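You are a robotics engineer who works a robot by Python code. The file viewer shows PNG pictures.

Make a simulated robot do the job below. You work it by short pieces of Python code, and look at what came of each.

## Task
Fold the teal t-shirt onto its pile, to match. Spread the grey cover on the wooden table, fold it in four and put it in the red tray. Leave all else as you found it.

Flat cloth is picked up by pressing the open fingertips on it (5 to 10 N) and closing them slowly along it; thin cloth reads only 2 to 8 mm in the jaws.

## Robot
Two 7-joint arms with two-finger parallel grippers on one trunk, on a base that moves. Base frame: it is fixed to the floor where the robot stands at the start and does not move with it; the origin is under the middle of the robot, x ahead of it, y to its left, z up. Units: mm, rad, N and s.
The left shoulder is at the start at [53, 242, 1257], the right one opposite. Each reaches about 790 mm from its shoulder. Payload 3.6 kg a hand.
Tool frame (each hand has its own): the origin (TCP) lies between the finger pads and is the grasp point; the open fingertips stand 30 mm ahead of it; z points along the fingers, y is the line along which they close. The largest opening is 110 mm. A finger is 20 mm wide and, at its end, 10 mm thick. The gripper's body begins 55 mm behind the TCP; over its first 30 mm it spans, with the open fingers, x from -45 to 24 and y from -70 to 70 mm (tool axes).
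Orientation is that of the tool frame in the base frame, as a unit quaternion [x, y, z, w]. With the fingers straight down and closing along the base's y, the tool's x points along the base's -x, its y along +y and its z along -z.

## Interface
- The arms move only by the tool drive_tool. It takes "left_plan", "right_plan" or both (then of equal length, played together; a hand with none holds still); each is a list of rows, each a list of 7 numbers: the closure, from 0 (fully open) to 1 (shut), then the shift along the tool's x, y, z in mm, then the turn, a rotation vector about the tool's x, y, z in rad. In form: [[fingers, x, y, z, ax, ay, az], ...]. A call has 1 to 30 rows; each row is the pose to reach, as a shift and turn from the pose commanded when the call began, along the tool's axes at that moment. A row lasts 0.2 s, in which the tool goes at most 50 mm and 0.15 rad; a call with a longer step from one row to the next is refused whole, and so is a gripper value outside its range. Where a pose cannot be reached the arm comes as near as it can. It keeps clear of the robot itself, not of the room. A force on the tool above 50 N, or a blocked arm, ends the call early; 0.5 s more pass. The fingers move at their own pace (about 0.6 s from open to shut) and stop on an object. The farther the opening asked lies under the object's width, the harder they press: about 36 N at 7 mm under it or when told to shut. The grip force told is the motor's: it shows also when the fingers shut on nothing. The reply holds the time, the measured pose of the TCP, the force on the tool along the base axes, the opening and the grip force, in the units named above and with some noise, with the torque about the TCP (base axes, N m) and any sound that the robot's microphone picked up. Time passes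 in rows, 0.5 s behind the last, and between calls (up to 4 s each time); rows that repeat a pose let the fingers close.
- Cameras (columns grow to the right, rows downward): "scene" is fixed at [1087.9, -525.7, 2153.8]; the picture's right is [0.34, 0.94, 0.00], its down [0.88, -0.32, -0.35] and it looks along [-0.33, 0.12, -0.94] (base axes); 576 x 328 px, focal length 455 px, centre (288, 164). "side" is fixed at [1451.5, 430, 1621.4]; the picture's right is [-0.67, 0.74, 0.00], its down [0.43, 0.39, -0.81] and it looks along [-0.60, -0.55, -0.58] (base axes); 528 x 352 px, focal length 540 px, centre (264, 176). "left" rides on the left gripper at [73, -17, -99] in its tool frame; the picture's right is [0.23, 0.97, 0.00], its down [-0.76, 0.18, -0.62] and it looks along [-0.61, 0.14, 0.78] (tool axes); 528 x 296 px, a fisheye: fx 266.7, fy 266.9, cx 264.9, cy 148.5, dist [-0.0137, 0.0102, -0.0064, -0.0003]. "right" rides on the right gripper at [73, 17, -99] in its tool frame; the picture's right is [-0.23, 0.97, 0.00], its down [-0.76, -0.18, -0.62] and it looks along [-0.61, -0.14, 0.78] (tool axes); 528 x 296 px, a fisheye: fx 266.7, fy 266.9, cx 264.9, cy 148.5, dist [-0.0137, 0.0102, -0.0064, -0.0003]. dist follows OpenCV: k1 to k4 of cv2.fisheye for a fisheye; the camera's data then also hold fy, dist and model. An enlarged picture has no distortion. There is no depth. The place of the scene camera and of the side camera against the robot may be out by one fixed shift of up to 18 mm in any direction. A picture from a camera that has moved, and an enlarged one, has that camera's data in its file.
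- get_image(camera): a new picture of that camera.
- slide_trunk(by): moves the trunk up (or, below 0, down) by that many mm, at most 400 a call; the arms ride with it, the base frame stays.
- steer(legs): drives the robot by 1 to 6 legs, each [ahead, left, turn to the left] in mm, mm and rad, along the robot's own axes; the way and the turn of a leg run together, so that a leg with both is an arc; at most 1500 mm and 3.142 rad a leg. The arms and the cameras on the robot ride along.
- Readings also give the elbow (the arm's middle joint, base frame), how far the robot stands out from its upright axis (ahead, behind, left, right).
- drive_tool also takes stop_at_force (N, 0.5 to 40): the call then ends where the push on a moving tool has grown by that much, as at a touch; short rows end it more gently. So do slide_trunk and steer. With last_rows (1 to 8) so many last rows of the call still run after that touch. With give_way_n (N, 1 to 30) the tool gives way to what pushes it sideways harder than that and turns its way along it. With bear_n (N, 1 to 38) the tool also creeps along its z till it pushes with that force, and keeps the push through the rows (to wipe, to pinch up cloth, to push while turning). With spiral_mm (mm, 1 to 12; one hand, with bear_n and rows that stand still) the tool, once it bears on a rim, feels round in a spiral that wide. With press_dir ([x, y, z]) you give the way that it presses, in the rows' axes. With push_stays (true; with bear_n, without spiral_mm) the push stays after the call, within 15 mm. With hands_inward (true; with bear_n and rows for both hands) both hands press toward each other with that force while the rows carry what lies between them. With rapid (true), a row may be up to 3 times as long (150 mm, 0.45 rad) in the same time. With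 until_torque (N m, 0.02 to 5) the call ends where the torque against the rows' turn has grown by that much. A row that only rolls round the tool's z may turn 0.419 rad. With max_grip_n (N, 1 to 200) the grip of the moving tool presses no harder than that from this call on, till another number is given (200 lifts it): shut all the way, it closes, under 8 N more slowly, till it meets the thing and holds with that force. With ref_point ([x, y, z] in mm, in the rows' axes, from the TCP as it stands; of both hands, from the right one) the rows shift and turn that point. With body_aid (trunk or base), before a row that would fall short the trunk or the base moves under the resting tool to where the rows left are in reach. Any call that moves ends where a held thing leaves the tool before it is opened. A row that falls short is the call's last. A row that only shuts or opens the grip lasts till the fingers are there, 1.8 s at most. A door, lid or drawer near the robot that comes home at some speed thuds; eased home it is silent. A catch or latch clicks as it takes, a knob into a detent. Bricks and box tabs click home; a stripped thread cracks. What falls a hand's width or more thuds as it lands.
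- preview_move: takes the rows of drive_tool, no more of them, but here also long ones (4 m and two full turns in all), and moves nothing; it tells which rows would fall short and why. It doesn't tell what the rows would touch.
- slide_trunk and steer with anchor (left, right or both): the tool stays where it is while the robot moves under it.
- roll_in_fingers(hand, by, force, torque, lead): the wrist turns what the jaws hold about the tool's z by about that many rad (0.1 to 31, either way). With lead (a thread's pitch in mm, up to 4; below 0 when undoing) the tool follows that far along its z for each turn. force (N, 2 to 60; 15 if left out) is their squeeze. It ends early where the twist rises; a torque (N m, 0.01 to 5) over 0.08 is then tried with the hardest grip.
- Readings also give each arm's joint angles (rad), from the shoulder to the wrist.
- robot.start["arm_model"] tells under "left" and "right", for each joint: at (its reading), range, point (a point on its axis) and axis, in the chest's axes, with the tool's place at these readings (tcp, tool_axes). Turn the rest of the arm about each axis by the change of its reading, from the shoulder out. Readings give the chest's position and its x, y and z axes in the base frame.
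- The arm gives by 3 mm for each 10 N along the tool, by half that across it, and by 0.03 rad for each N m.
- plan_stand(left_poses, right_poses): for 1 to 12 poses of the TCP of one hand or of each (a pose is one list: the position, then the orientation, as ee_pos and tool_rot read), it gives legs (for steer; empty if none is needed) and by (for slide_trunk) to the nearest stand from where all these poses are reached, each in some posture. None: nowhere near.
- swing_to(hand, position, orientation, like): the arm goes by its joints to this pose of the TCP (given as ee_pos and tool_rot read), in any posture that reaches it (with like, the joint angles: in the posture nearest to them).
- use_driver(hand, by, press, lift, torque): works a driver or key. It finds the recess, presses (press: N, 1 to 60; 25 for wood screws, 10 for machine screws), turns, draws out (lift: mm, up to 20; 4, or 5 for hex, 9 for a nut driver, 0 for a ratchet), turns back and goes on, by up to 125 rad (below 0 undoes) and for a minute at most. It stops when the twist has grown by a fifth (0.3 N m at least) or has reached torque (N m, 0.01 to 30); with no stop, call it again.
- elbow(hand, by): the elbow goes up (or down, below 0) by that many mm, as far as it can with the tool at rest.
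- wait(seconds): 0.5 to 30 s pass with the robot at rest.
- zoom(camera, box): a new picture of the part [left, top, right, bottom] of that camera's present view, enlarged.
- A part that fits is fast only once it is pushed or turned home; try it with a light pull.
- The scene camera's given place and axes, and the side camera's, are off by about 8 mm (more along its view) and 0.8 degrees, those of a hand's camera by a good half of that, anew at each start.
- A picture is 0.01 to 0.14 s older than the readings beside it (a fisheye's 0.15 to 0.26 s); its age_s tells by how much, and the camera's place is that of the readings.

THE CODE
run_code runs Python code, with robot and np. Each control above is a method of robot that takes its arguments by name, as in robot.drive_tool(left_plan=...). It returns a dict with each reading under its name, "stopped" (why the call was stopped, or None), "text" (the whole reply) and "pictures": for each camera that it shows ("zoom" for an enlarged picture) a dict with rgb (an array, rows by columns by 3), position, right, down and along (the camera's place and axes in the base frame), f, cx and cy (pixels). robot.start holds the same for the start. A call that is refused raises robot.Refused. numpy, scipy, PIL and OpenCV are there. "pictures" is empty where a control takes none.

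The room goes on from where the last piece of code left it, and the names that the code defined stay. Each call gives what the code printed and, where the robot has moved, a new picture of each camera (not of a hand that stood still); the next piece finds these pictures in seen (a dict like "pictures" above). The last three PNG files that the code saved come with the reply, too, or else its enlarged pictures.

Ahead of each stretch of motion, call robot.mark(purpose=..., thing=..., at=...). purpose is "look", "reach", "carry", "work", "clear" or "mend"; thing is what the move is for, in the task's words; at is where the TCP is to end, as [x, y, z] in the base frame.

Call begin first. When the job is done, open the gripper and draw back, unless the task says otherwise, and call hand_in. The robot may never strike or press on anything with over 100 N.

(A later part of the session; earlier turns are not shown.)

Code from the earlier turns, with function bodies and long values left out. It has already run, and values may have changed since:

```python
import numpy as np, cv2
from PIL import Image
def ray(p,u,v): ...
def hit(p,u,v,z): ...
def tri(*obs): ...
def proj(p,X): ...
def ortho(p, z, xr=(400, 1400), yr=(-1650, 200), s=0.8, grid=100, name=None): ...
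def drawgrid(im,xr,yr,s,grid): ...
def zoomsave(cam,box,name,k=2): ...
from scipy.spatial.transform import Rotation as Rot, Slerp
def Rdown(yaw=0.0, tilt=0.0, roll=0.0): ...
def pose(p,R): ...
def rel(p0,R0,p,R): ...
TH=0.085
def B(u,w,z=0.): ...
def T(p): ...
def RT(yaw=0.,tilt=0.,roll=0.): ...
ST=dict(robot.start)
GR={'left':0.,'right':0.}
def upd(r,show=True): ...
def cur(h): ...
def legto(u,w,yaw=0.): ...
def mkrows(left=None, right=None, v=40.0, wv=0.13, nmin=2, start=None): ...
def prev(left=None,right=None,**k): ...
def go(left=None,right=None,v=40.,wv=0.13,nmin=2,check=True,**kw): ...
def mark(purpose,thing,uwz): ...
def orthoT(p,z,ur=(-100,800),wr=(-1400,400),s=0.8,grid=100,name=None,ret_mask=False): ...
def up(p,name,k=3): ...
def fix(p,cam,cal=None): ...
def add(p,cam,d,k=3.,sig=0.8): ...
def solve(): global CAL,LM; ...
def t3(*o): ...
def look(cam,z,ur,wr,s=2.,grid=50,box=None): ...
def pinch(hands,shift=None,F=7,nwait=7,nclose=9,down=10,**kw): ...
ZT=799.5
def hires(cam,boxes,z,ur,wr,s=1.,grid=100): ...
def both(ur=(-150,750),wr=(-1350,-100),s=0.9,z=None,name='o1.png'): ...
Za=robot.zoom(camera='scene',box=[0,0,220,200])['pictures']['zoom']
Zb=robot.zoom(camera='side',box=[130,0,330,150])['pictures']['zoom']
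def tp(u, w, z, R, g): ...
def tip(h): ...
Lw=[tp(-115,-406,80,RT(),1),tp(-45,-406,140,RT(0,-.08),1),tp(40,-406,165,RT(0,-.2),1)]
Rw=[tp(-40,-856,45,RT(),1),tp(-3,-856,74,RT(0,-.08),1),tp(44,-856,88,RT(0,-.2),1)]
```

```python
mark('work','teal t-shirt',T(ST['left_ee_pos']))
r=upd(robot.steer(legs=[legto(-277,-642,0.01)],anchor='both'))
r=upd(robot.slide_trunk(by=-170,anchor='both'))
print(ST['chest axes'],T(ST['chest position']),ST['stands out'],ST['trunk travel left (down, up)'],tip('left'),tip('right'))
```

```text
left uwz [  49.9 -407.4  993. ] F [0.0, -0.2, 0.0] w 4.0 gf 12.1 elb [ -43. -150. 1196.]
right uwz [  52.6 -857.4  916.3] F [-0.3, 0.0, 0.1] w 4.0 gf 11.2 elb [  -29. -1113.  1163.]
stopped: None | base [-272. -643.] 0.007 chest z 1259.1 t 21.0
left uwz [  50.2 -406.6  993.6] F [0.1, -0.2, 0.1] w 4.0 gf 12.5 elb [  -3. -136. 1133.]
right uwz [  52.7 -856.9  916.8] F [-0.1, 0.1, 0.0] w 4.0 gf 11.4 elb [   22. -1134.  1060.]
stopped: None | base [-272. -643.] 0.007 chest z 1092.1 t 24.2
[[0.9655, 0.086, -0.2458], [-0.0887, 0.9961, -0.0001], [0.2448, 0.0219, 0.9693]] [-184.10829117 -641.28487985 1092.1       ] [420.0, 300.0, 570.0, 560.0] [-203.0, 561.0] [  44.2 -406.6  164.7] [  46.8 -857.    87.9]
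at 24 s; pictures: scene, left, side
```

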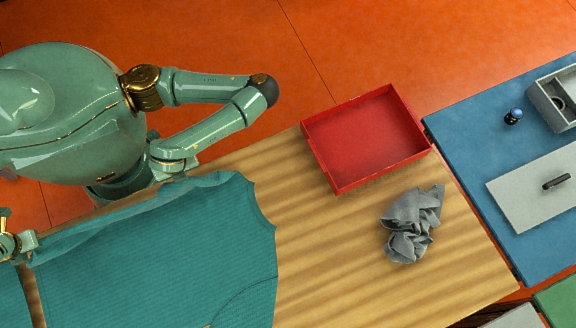

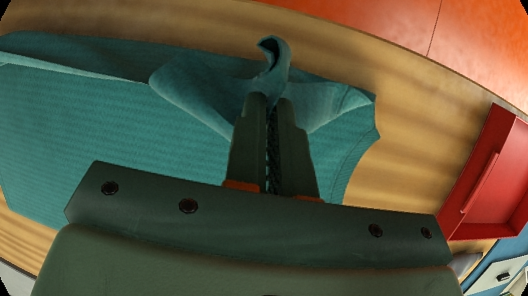

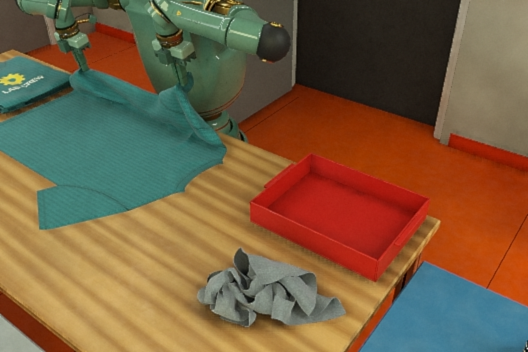

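```python
for tl in (-.85,-.7,-.55,-.4):
    Lw=[tp(125,-406,138,RT(0,(-.2+tl)/2),1),tp(195,-406,72,RT(0,tl*.9),1),tp(224,-406,16,RT(0,tl),1)]
    Rw=[tp(88,-857,76,RT(0,(-.2+tl)/2),1),tp(122,-857,44,RT(0,tl*.9),1),tp(136,-857,14,RT(0,tl),1)]
    if prev(Lw,Rw,v=25): break
print(tl)
mark('work','teal t-shirt',Lw[-1][0])
r=go(left=Lw,right=Rw,v=25)
both(ur=(-200,700))
```

```text
12 rows: left hand would fall short: row 4, 5, 6, 7, 8, 9, 10, 11, 12 (row 4: joint 5 at its end (1 is at the shoulder); short by 24.0 mm and 0.087 rad; another posture of the arm reaches the last pose; with body_aid the robot looks for a place from which the rows are in reach)
right hand would fall short: row 10, 11, 12 (row 10: joint 7 at its end (1 is at the shoulder); short by 7.0 mm and 0.035 rad; the last pose is in reach with the trunk moved by -50.0 mm; with body_aid the robot looks for a place from which the rows are in reach)
12 rows: left hand would fall short: row 5, 6, 7, 8, 9, 10, 11, 12 (row 5: joint 5 at its end (1 is at the shoulder); short by 22.0 mm and 0.052 rad; another posture of the arm reaches the last pose; with body_aid the robot looks for a place from which the rows are in reach)
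12 rows: every row is in reach
-0.55
left uwz [ 239.6 -406.9  840.4] F [-0.3, -0.3, 1.4] w 4.0 gf 12.8 elb [ 105. -244. 1052.]
right uwz [ 151.9 -856.7  838.7] F [-0.2, 0.1, 1.3] w 4.0 gf 11.9 elb [   72. -1083.  1033.]
stopped: None | base [-272. -643.] 0.007 chest z 1089.5 t 27.6
["left joints allow a turn about the tool's z of: [4.887, -1.745]", "right joints allow a turn about the tool's z of: [6.283, -0.175]"]
at 28 s; pictures: scene, right, left, side, o1.png
```

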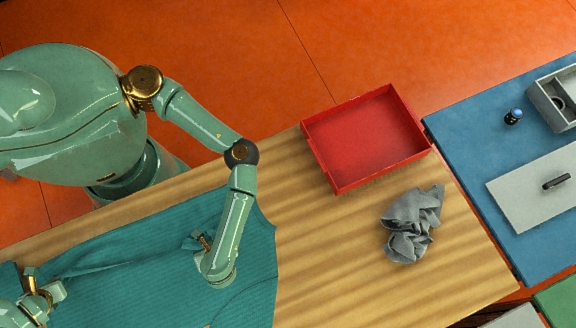

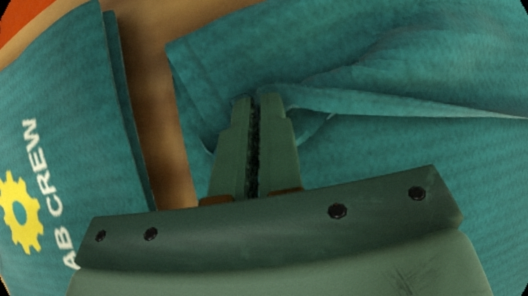

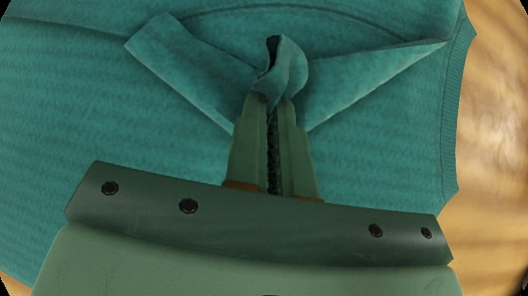

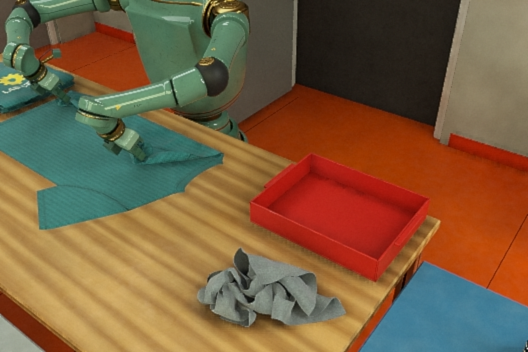

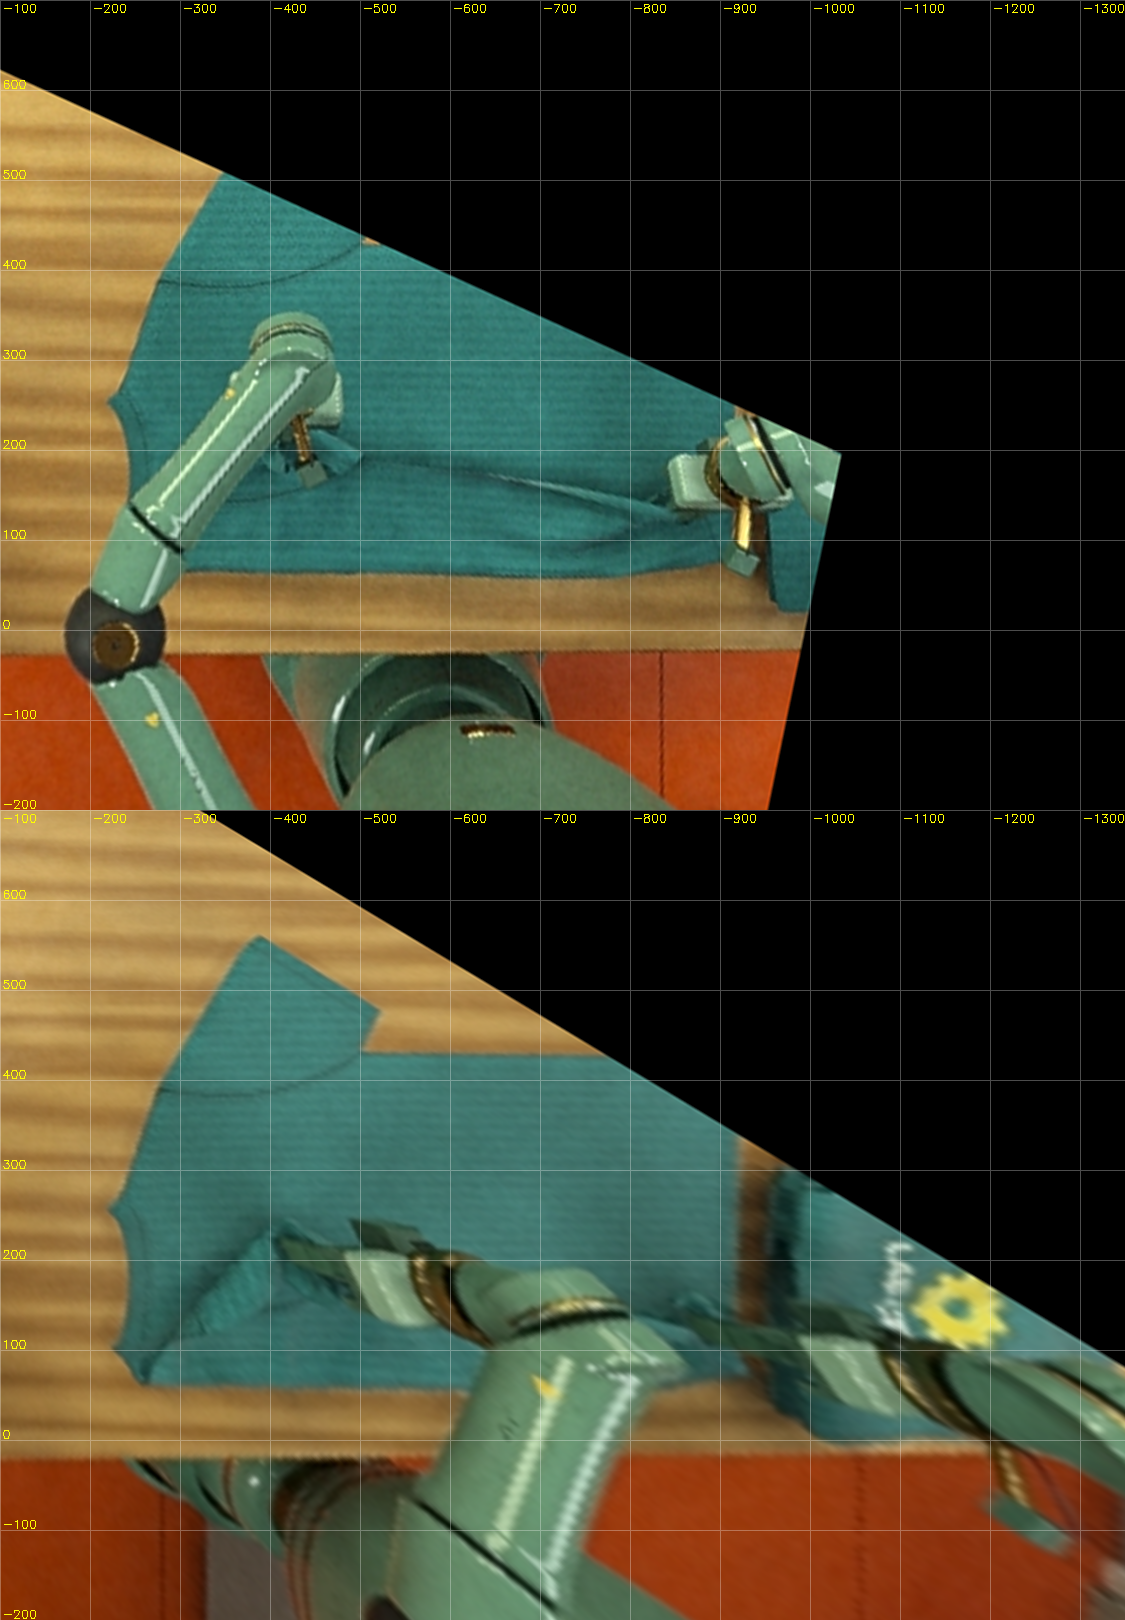

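```python
Za=robot.zoom(camera='left',box=[100,0,470,200])['pictures']['zoom'];up(Za,'z1.png',2)
Zb=robot.zoom(camera='right',box=[140,0,450,220])['pictures']['zoom'];up(Zb,'z2.png',2)
Zc=robot.zoom(camera='side',box=[40,70,240,200])['pictures']['zoom'];up(Zc,'z3.png',2.5)
print(tip('left'),tip('right'),ST['left_joint angles'],ST['right_joint angles'])
```

```text
[ 223.9 -406.8   15.4] [ 136.2 -856.5   13.6] [1.712, 0.609, -1.658, 1.316, 2.723, -2.302, 1.569] [1.6, 0.791, -1.541, 1.78, -2.063, 2.21, -2.899]
at 34 s; pictures: z1.png, z2.png, z3.png
```

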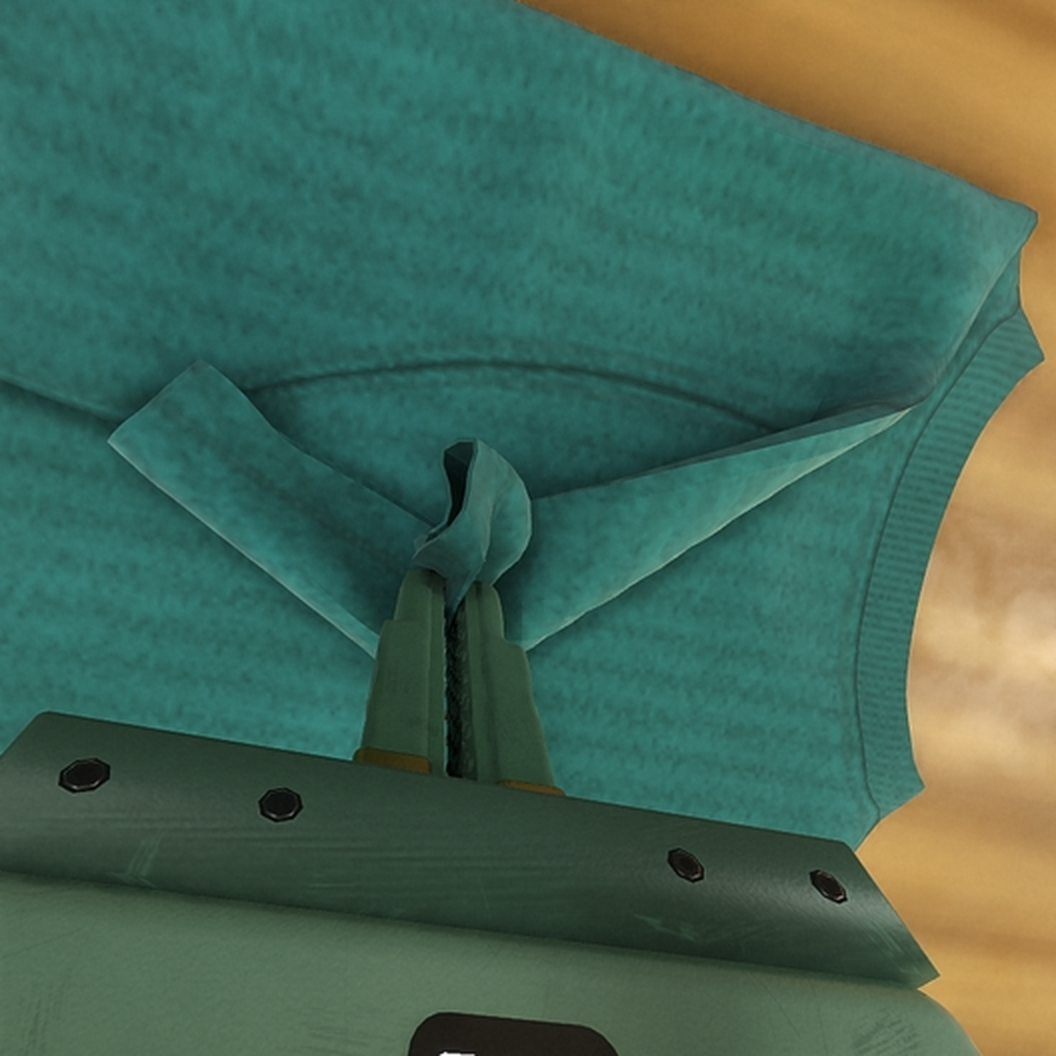

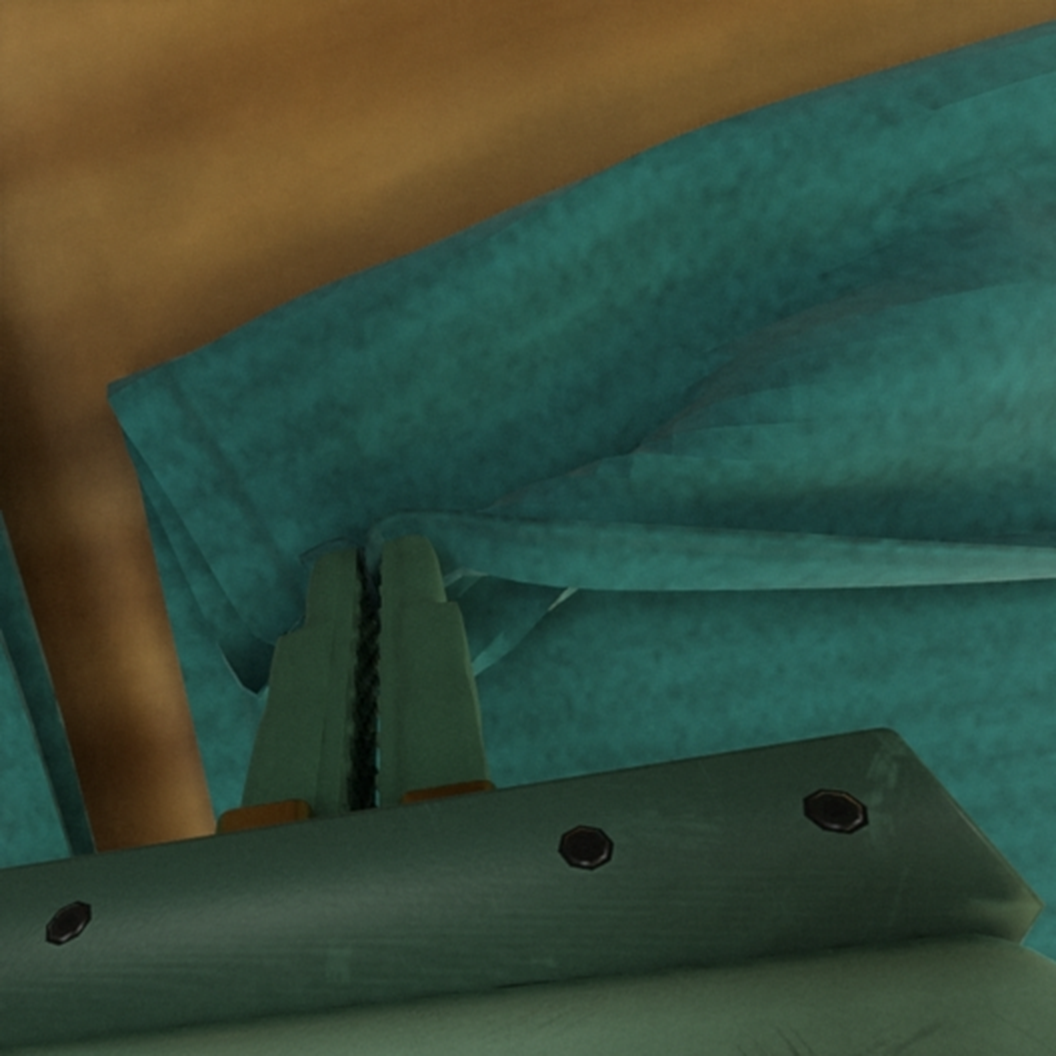

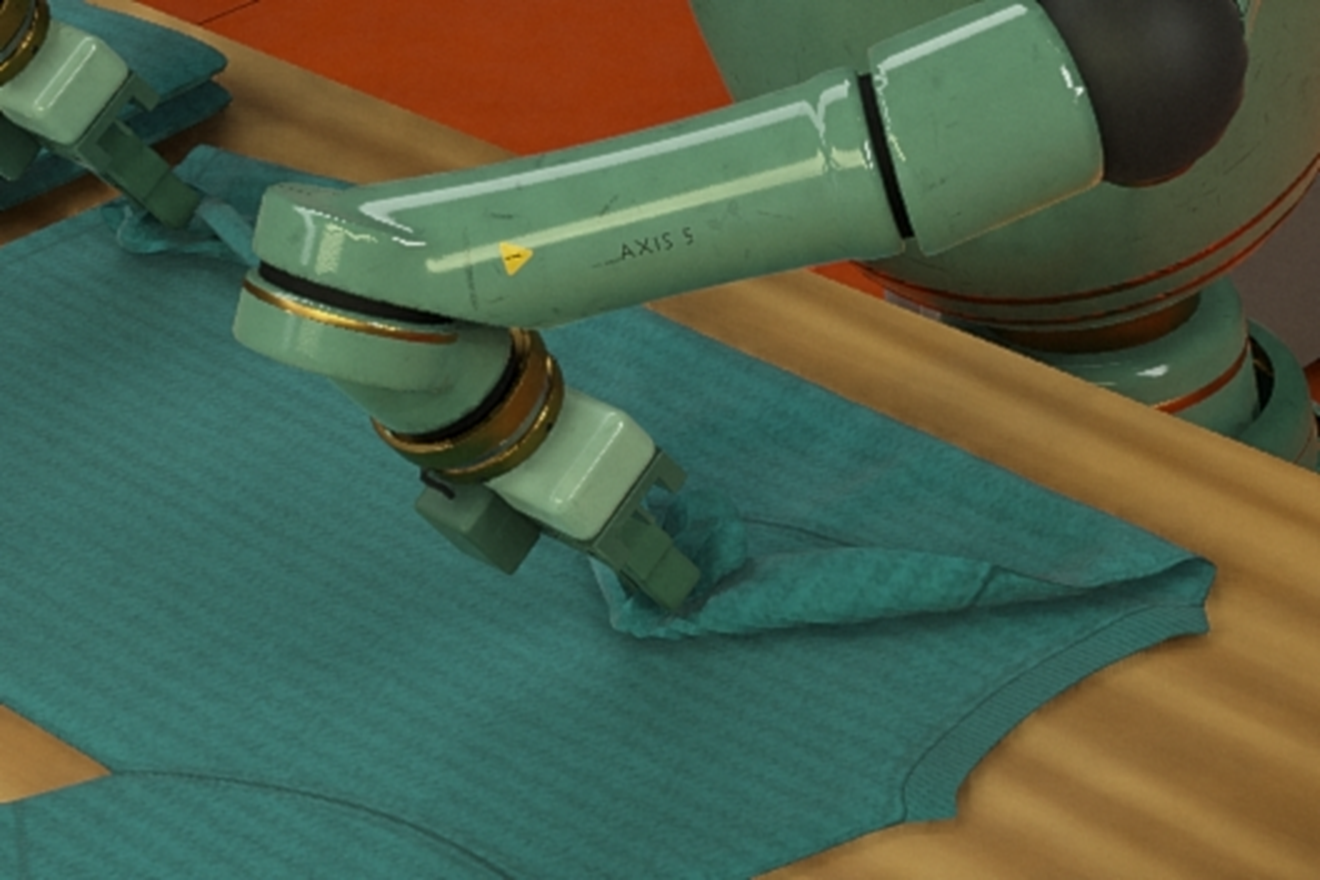

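```python
Lw=[tp(170,-407,85,RT(0,-.5),1),tp(70,-408,148,RT(0,-.35),1),tp(135,-408,100,RT(0,-.5),1),tp(178,-408,36,RT(0,-.55),1)]
Rw=[tp(100,-856,52,RT(0,-.5),1),tp(42,-855,78,RT(0,-.35),1),tp(62,-854,58,RT(0,-.55),1),tp(80,-854,30,RT(0,-.62),1)]
if prev(Lw,Rw,v=28):
    mark('mend','teal t-shirt',Lw[-1][0])
    r=go(left=Lw,right=Rw,v=28)
    a,_=look('scene',ZT+5,(-50,350),(-1000,-150),1.5,50);b,_=look('side',ZT+5,(-50,350),(-1000,-150),1.5,50)
    Image.fromarray(np.vstack([a,b])).save('o1.png')
```

```text
16 rows: every row is in reach
left uwz [ 193.9 -407.5  861.1] F [0.1, -0.2, 0.2] w 4.0 gf 12.1 elb [  85. -211. 1075.]
right uwz [  97.2 -854.5  853.9] F [-0.1, -0.2, 0.3] w 4.0 gf 11.5 elb [   57. -1100.  1033.]
stopped: None | base [-272. -643.] 0.007 chest z 1089.7 t 42.6
["left joints allow a turn about the tool's z of: [5.061, -1.745]", "right joints allow a turn about the tool's z of: [6.109, -0.175]"]
at 43 s; pictures: scene, right, left, side, o1.png
```

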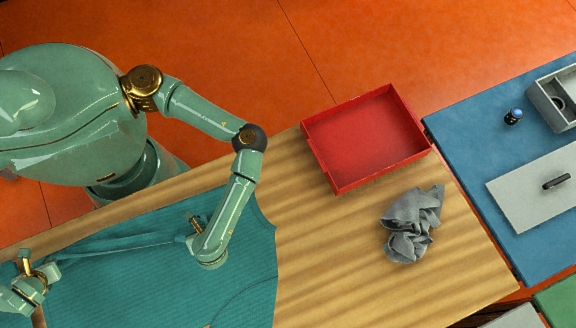

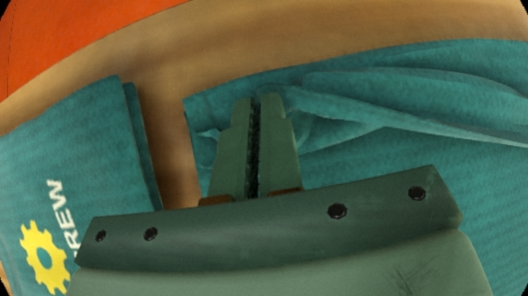

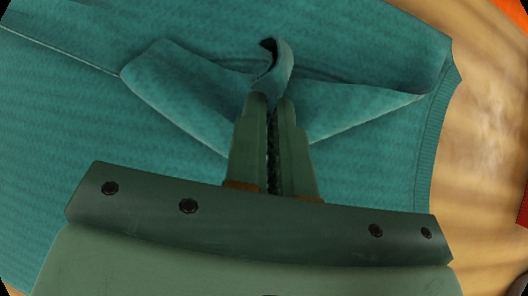

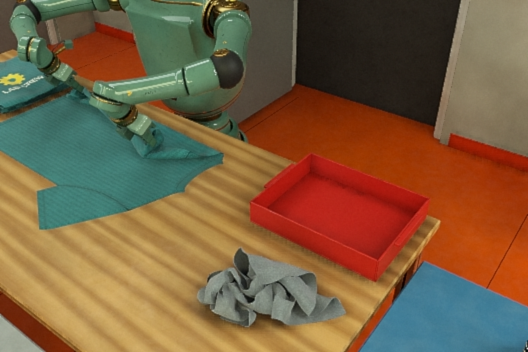

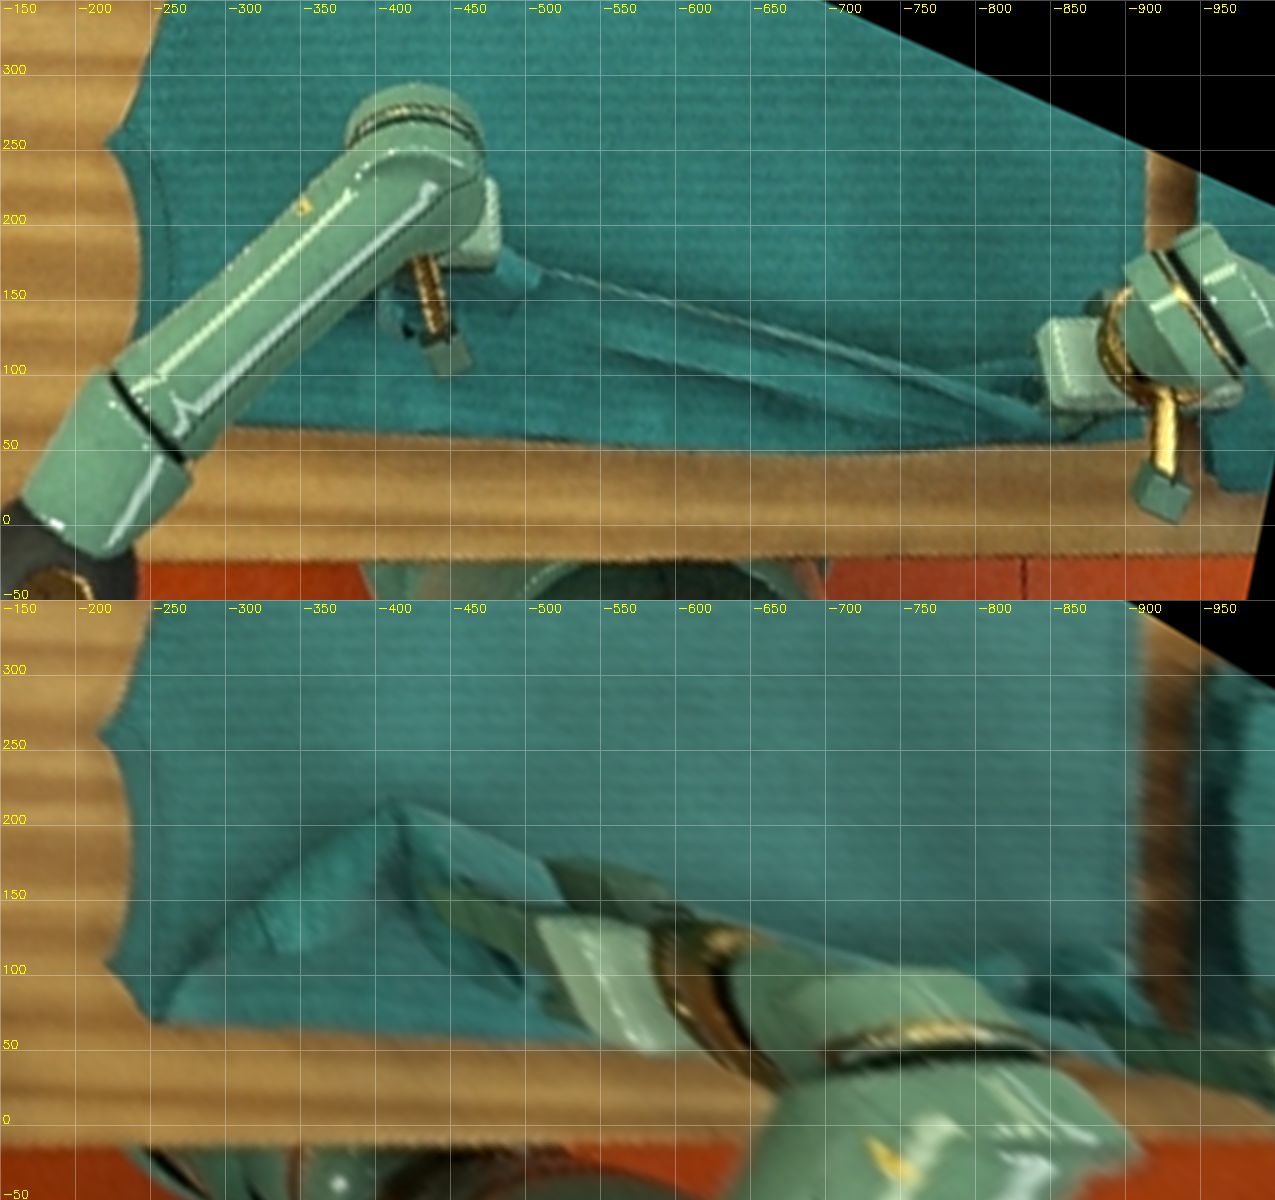

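```python
for tl in (-.45,-.35,-.55,-.25):
    Lw=[tp(100,-410,130,RT(0,-.5),1),tp(-22,-412,160,RT(0,tl),1),tp(95,-410,128,RT(0,-.5),1),tp(166,-408,38,RT(0,-.55),1)]
    Rw=[tp(55,-854,62,RT(0,-.55),1),tp(5,-853,80,RT(0,-.45),1),tp(48,-853,62,RT(0,-.55),1),tp(74,-853,30,RT(0,-.62),1)]
    ok=prev(Lw,Rw,v=30)
    if ok: break
if ok:
    mark('mend','teal t-shirt',Lw[-1][0])
    r=go(left=Lw,right=Rw,v=30)
    a,_=look('scene',ZT+3,(-50,350),(-1000,-150),1.5,50);b,_=look('side',ZT+3,(-50,350),(-1000,-150),1.5,50)
    Image.fromarray(np.vstack([a,b])).save('o1.png')
```

```text
20 rows: left hand would fall short: row 5, 6, 7, 8, 9, 10, 11, 12, 13, 14, 15 (row 5: joint 5 at its end (1 is at the shoulder); short by 26.0 mm and 0.0 rad; another posture of the arm reaches the last pose; with body_aid the robot looks for a place from which the rows are in reach)
20 rows: left hand would fall short: row 5, 6, 7, 8, 10, 11, 13, 14, 15 (row 5: joint 5 at its end (1 is at the shoulder); short by 26.0 mm and 0.0 rad; another posture of the arm reaches the last pose; with body_aid the robot looks for a place from which the rows are in reach)
20 rows: left hand would fall short: row 5, 6, 7, 8, 9, 10, 11, 12, 13, 14, 15 (row 5: joint 5 at its end (1 is at the shoulder); short by 17.0 mm and 0.0 rad; another posture of the arm reaches the last pose; with body_aid the robot looks for a place from which the rows are in reach)
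20 rows: left hand would fall short: row 4, 5, 6, 9, 10, 11, 14, 15 (row 4: joint 5 at its end (1 is at the shoulder); short by 10.0 mm and 0.0 rad; another posture of the arm reaches the last pose; with body_aid the robot looks for a place from which the rows are in reach)
at 43 s; pictures: scene, side
```

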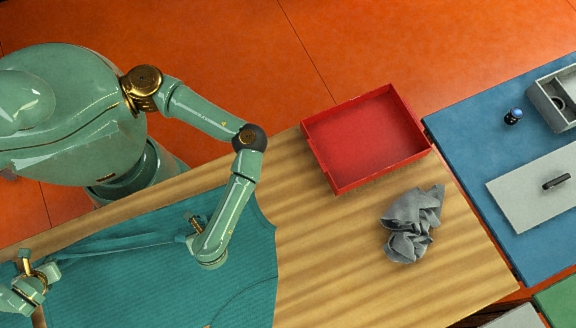

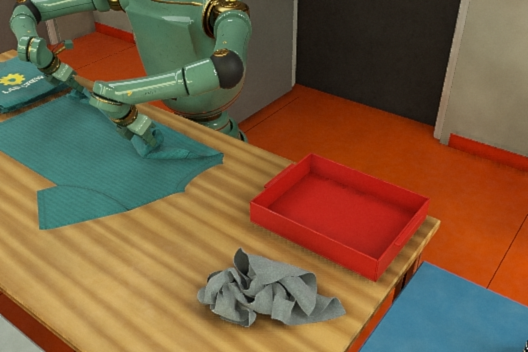

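```python
done=False
for (ub,zb,tl,tm) in [(-22,160,-.2,-.3),(-35,140,-.25,-.33),(-45,125,-.25,-.35),(-35,140,-.15,-.28),(-45,120,-.15,-.3),(-45,120,-.05,-.25)]:
    Lw=[tp(100,-410,zb*.78,RT(0,tm),1),tp(ub,-412,zb,RT(0,tl),1),tp(92,-410,122,RT(0,tm),1),tp(166,-408,38,RT(0,-.55),1)]
    Rw=[tp(55,-854,60,RT(0,-.5),1),tp(2,-853,75,RT(0,-.35),1),tp(48,-853,62,RT(0,-.5),1),tp(74,-853,30,RT(0,-.62),1)]
    if prev(Lw,Rw,v=30): done=True;print(ub,zb,tl,tm);break
if done:
    mark('mend','teal t-shirt',Lw[-1][0])
    r=go(left=Lw,right=Rw,v=30)
    a,_=look('scene',ZT+3,(-50,350),(-1000,-150),1.5,50);b,_=look('side',ZT+3,(-50,350),(-1000,-150),1.5,50)
    Image.fromarray(np.vstack([a,b])).save('o1.png')
```

```text
20 rows: left hand would fall short: row 9, 10, 11, 12 (row 9: joint 4, 5 at its end (1 is at the shoulder); short by 22.0 mm and 0.017 rad; another posture of the arm reaches the last pose; with body_aid the robot looks for a place from which the rows are in reach)
20 rows: left hand would fall short: row 8, 9, 10, 11, 12 (row 8: joint 4 at its end (1 is at the shoulder); short by 9.0 mm and 0.0 rad; another posture of the arm reaches the last pose; with body_aid the robot looks for a place from which the rows are in reach)
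21 rows: left hand would fall short: row 8, 9, 10, 11, 12, 13 (row 8: joint 4 at its end (1 is at the shoulder); short by 13.0 mm and 0.017 rad; another posture of the arm reaches the last pose; with body_aid the robot looks for a place from which the rows are in reach)
20 rows: left hand would fall short: row 8, 9, 10, 11, 12 (row 8: joint 4 at its end (1 is at the shoulder); short by 25.0 mm and 0.017 rad; another posture of the arm reaches the last pose; with body_aid the robot looks for a place from which the rows are in reach)
21 rows: left hand would fall short: row 8, 9, 10, 11, 12, 13 (row 8: joint 4 at its end (1 is at the shoulder); short by 30.0 mm and 0.035 rad; another posture of the arm reaches the last pose; with body_aid the robot looks for a place from which the rows are in reach)
21 rows: left hand would fall short: row 7, 8, 9, 10, 11, 12, 13 (row 7: joint 4 at its end (1 is at the shoulder); short by 11.0 mm and 0.017 rad; another posture of the arm reaches the last pose; with body_aid the robot looks for a place from which the rows are in reach)
at 43 s; pictures: scene, side
```

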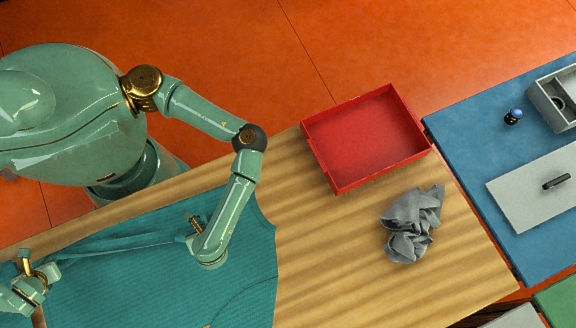

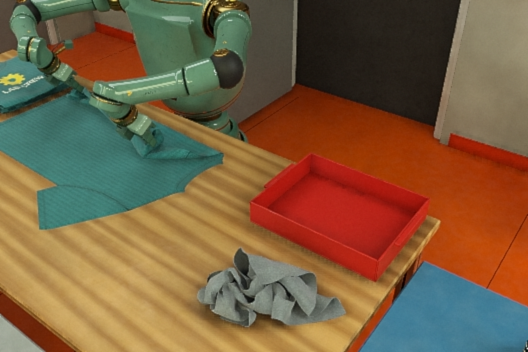

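```python
done=False
for (ub,zb,tl,tm,ro) in [(0,172,-.22,-.3,0),(0,172,-.25,-.3,.2),(0,172,-.25,-.3,-.2),(12,180,-.18,-.28,0),(12,180,-.2,-.28,.2),(12,180,-.2,-.28,-.2),(22,186,-.15,-.25,0),(30,188,-.12,-.25,0)]:
    Lw=[tp(105,-410,zb*.74,RT(0,tm,ro/2),1),tp(ub,-412,zb,RT(0,tl,ro),1),tp(98,-410,125,RT(0,tm,ro/2),1),tp(166,-408,38,RT(0,-.55),1)]
    Rw=[tp(55,-854,62,RT(0,-.5),1),tp(12,-852,85,RT(0,-.35),1),tp(48,-853,62,RT(0,-.5),1),tp(74,-853,30,RT(0,-.62),1)]
    if prev(Lw,Rw,v=30): done=True;print(ub,zb,tl,tm,ro);break
if done:
    mark('mend','teal t-shirt',Lw[-1][0])
    r=go(left=Lw,right=Rw,v=30)
    a,_=look('scene',ZT+3,(-50,350),(-1000,-150),1.5,50);b,_=look('side',ZT+3,(-50,350),(-1000,-150),1.5,50)
    Image.fromarray(np.vstack([a,b])).save('o1.png')
```

```text
19 rows: left hand would fall short: row 10 (row 10: joint 4, 5 at its end (1 is at the shoulder); short by 6.0 mm and 0.0 rad; another posture of the arm reaches the last pose; with body_aid the robot looks for a place from which the rows are in reach)
19 rows: every row is in reach
0 172 -0.25 -0.3 0.2
left uwz [ 181.4 -408.6  863.1] F [-0.2, 0.0, 0.6] w 4.0 gf 12.3 elb [  89. -222. 1134.]
right uwz [  91.5 -852.3  853.9] F [-0.1, -0.1, 0.3] w 4.0 gf 11.5 elb [   55. -1101.  1028.]
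stopped: None | base [-272. -643.] 0.007 chest z 1089.2 t 47.8
["left joints allow a turn about the tool's z of: [5.061, -1.745]", "right joints allow a turn about the tool's z of: [6.109, -0.175]"]
at 48 s; pictures: scene, right, left, side, o1.png
```

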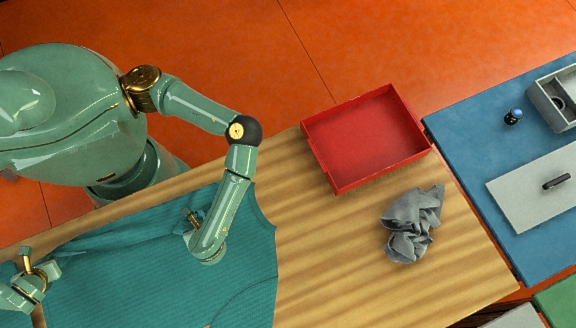

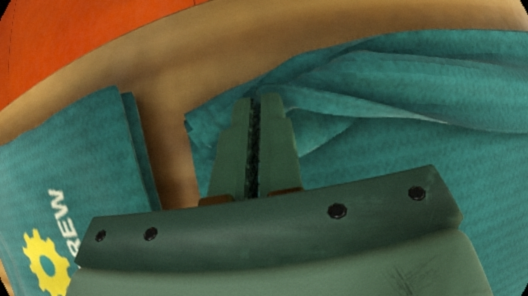

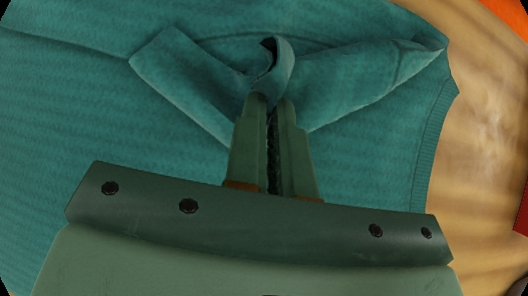

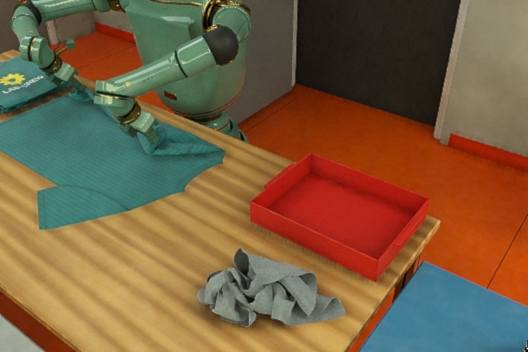

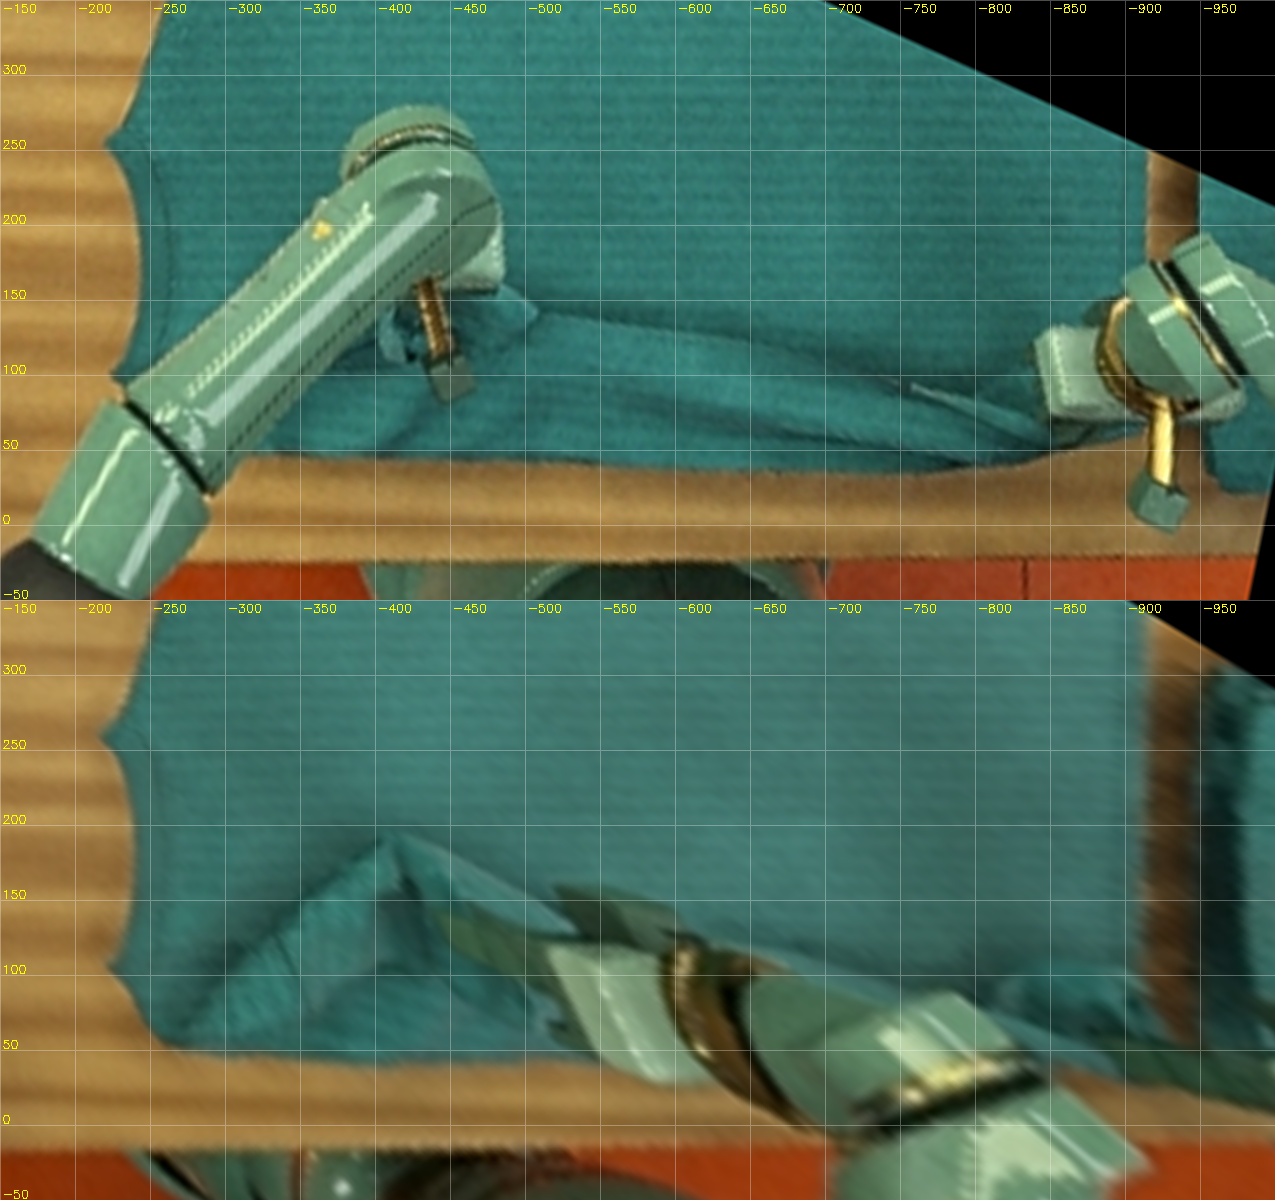

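```python
Lw=[tp(174,-408,36,RT(0,-.55),1)];Rw=[tp(82,-855,30,RT(0,-.62),1)]
mark('clear','teal t-shirt',tp(230,-404,130,RT(),.55)[0])
def release(pre,post,g=.55,nopen=3,v=35,wv=.13,vpre=20,check=True):
    # pre/post: dicts hand -> waypoints; the fingers open between them, all in one call
    hs=list(post);plans={h+'_plan':[] for h in hs};st={h:cur(h) for h in hs};p0=dict(st)
    if pre:
        rows=mkrows(pre.get('left'),pre.get('right'),v=vpre)
        for h in hs: plans[h+'_plan']+=rows[h+'_plan'];st[h]=(B(*pre[h][-1][0]),pre[h][-1][1])
    old=dict(GR)
    for h in hs:
        last=plans[h+'_plan'][-1][1:] if pre else [0]*6
        for i in range(1,nopen+1): plans[h+'_plan'].append([GR[h]+(g-GR[h])*i/nopen]+list(last))
        GR[h]=g
    rows=mkrows(post.get('left'),post.get('right'),v=v,wv=wv,start=st)
    for h in hs:
        for r_ in rows[h+'_plan']:
            p=st[h][0]+st[h][1].apply(r_[1:4]);R=st[h][1]*Rot.from_rotvec(r_[4:7])
            plans[h+'_plan'].append([r_[0]]+rel(*p0[h],p,R))
    t=robot.preview_move(**plans)['text']
    if check and not t.startswith('every row'):
        GR.update(old);raise RuntimeError(t)
    r=robot.drive_tool(**plans)
    for h in hs: GR[h]=post[h][-1][2]
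    return upd(r)
r=release({'left':Lw,'right':Rw},{'left':[tp(200,-408,85,RT(0,-.35),.55),tp(235,-404,135,RT(0,0),.6)],'right':[tp(112,-858,80,RT(0,-.4),.55),tp(200,-868,135,RT(0,0),.6)]})
a,_=look('scene',ZT+3,(-50,350),(-1000,-150),1.5,50);b,_=look('side',ZT+3,(-50,350),(-1000,-150),1.5,50)
Image.fromarray(np.vstack([a,b])).save('o1.png')
```

```text
left uwz [ 234.9 -403.2  965.3] F [0.2, 0.0, 0.1] w 43.9 gf 0.1 elb [  42. -187. 1184.]
right uwz [ 199.8 -867.6  964.1] F [-0.1, -0.2, -0.1] w 43.9 gf 0.0 elb [   52. -1110.  1099.]
stopped: None | base [-272. -643.] 0.007 chest z 1089.5 t 56.9
["left joints allow a turn about the tool's z of: [5.236, -1.92]", "right joints allow a turn about the tool's z of: [6.109, -0.349]"]
at 57 s; pictures: scene, right, left, side, o1.png
```

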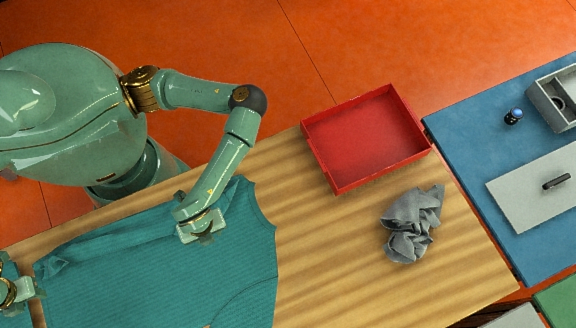

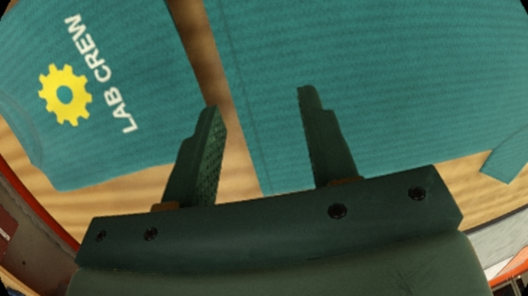

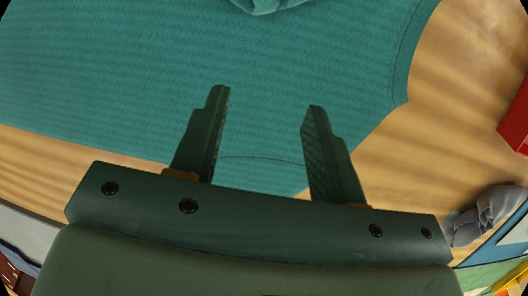

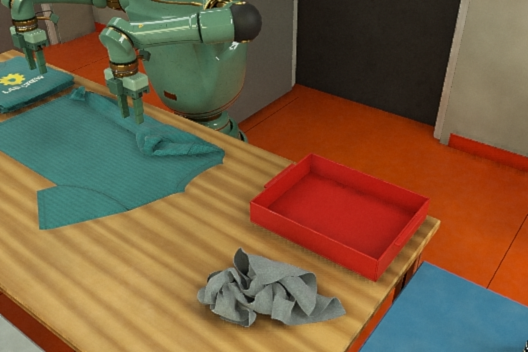

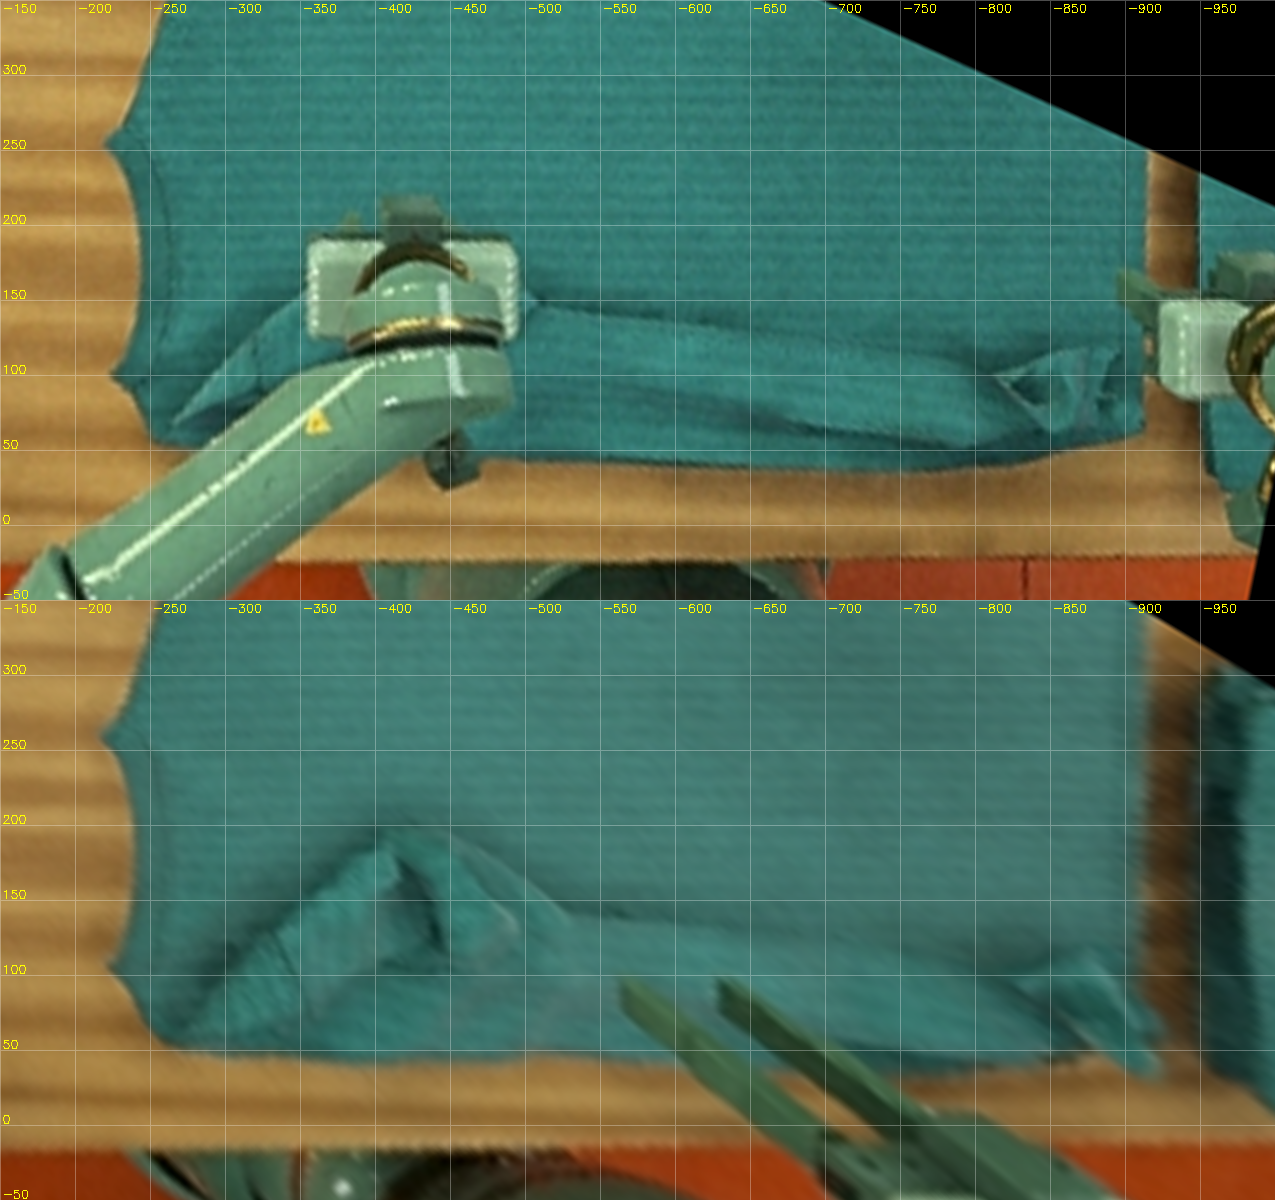

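```python
Za=robot.zoom(camera='side',box=[120,110,230,180])['pictures']['zoom'];up(Za,'z1.png',2.3)
Zb=robot.zoom(camera='scene',box=[20,225,130,295])['pictures']['zoom'];up(Zb,'z2.png',2.3)
Zc=robot.zoom(camera='side',box=[55,75,143,134])['pictures']['zoom'];up(Zc,'z3.png',2.3)
```

```text
at 57 s; pictures: z1.png, z2.png, z3.png
```

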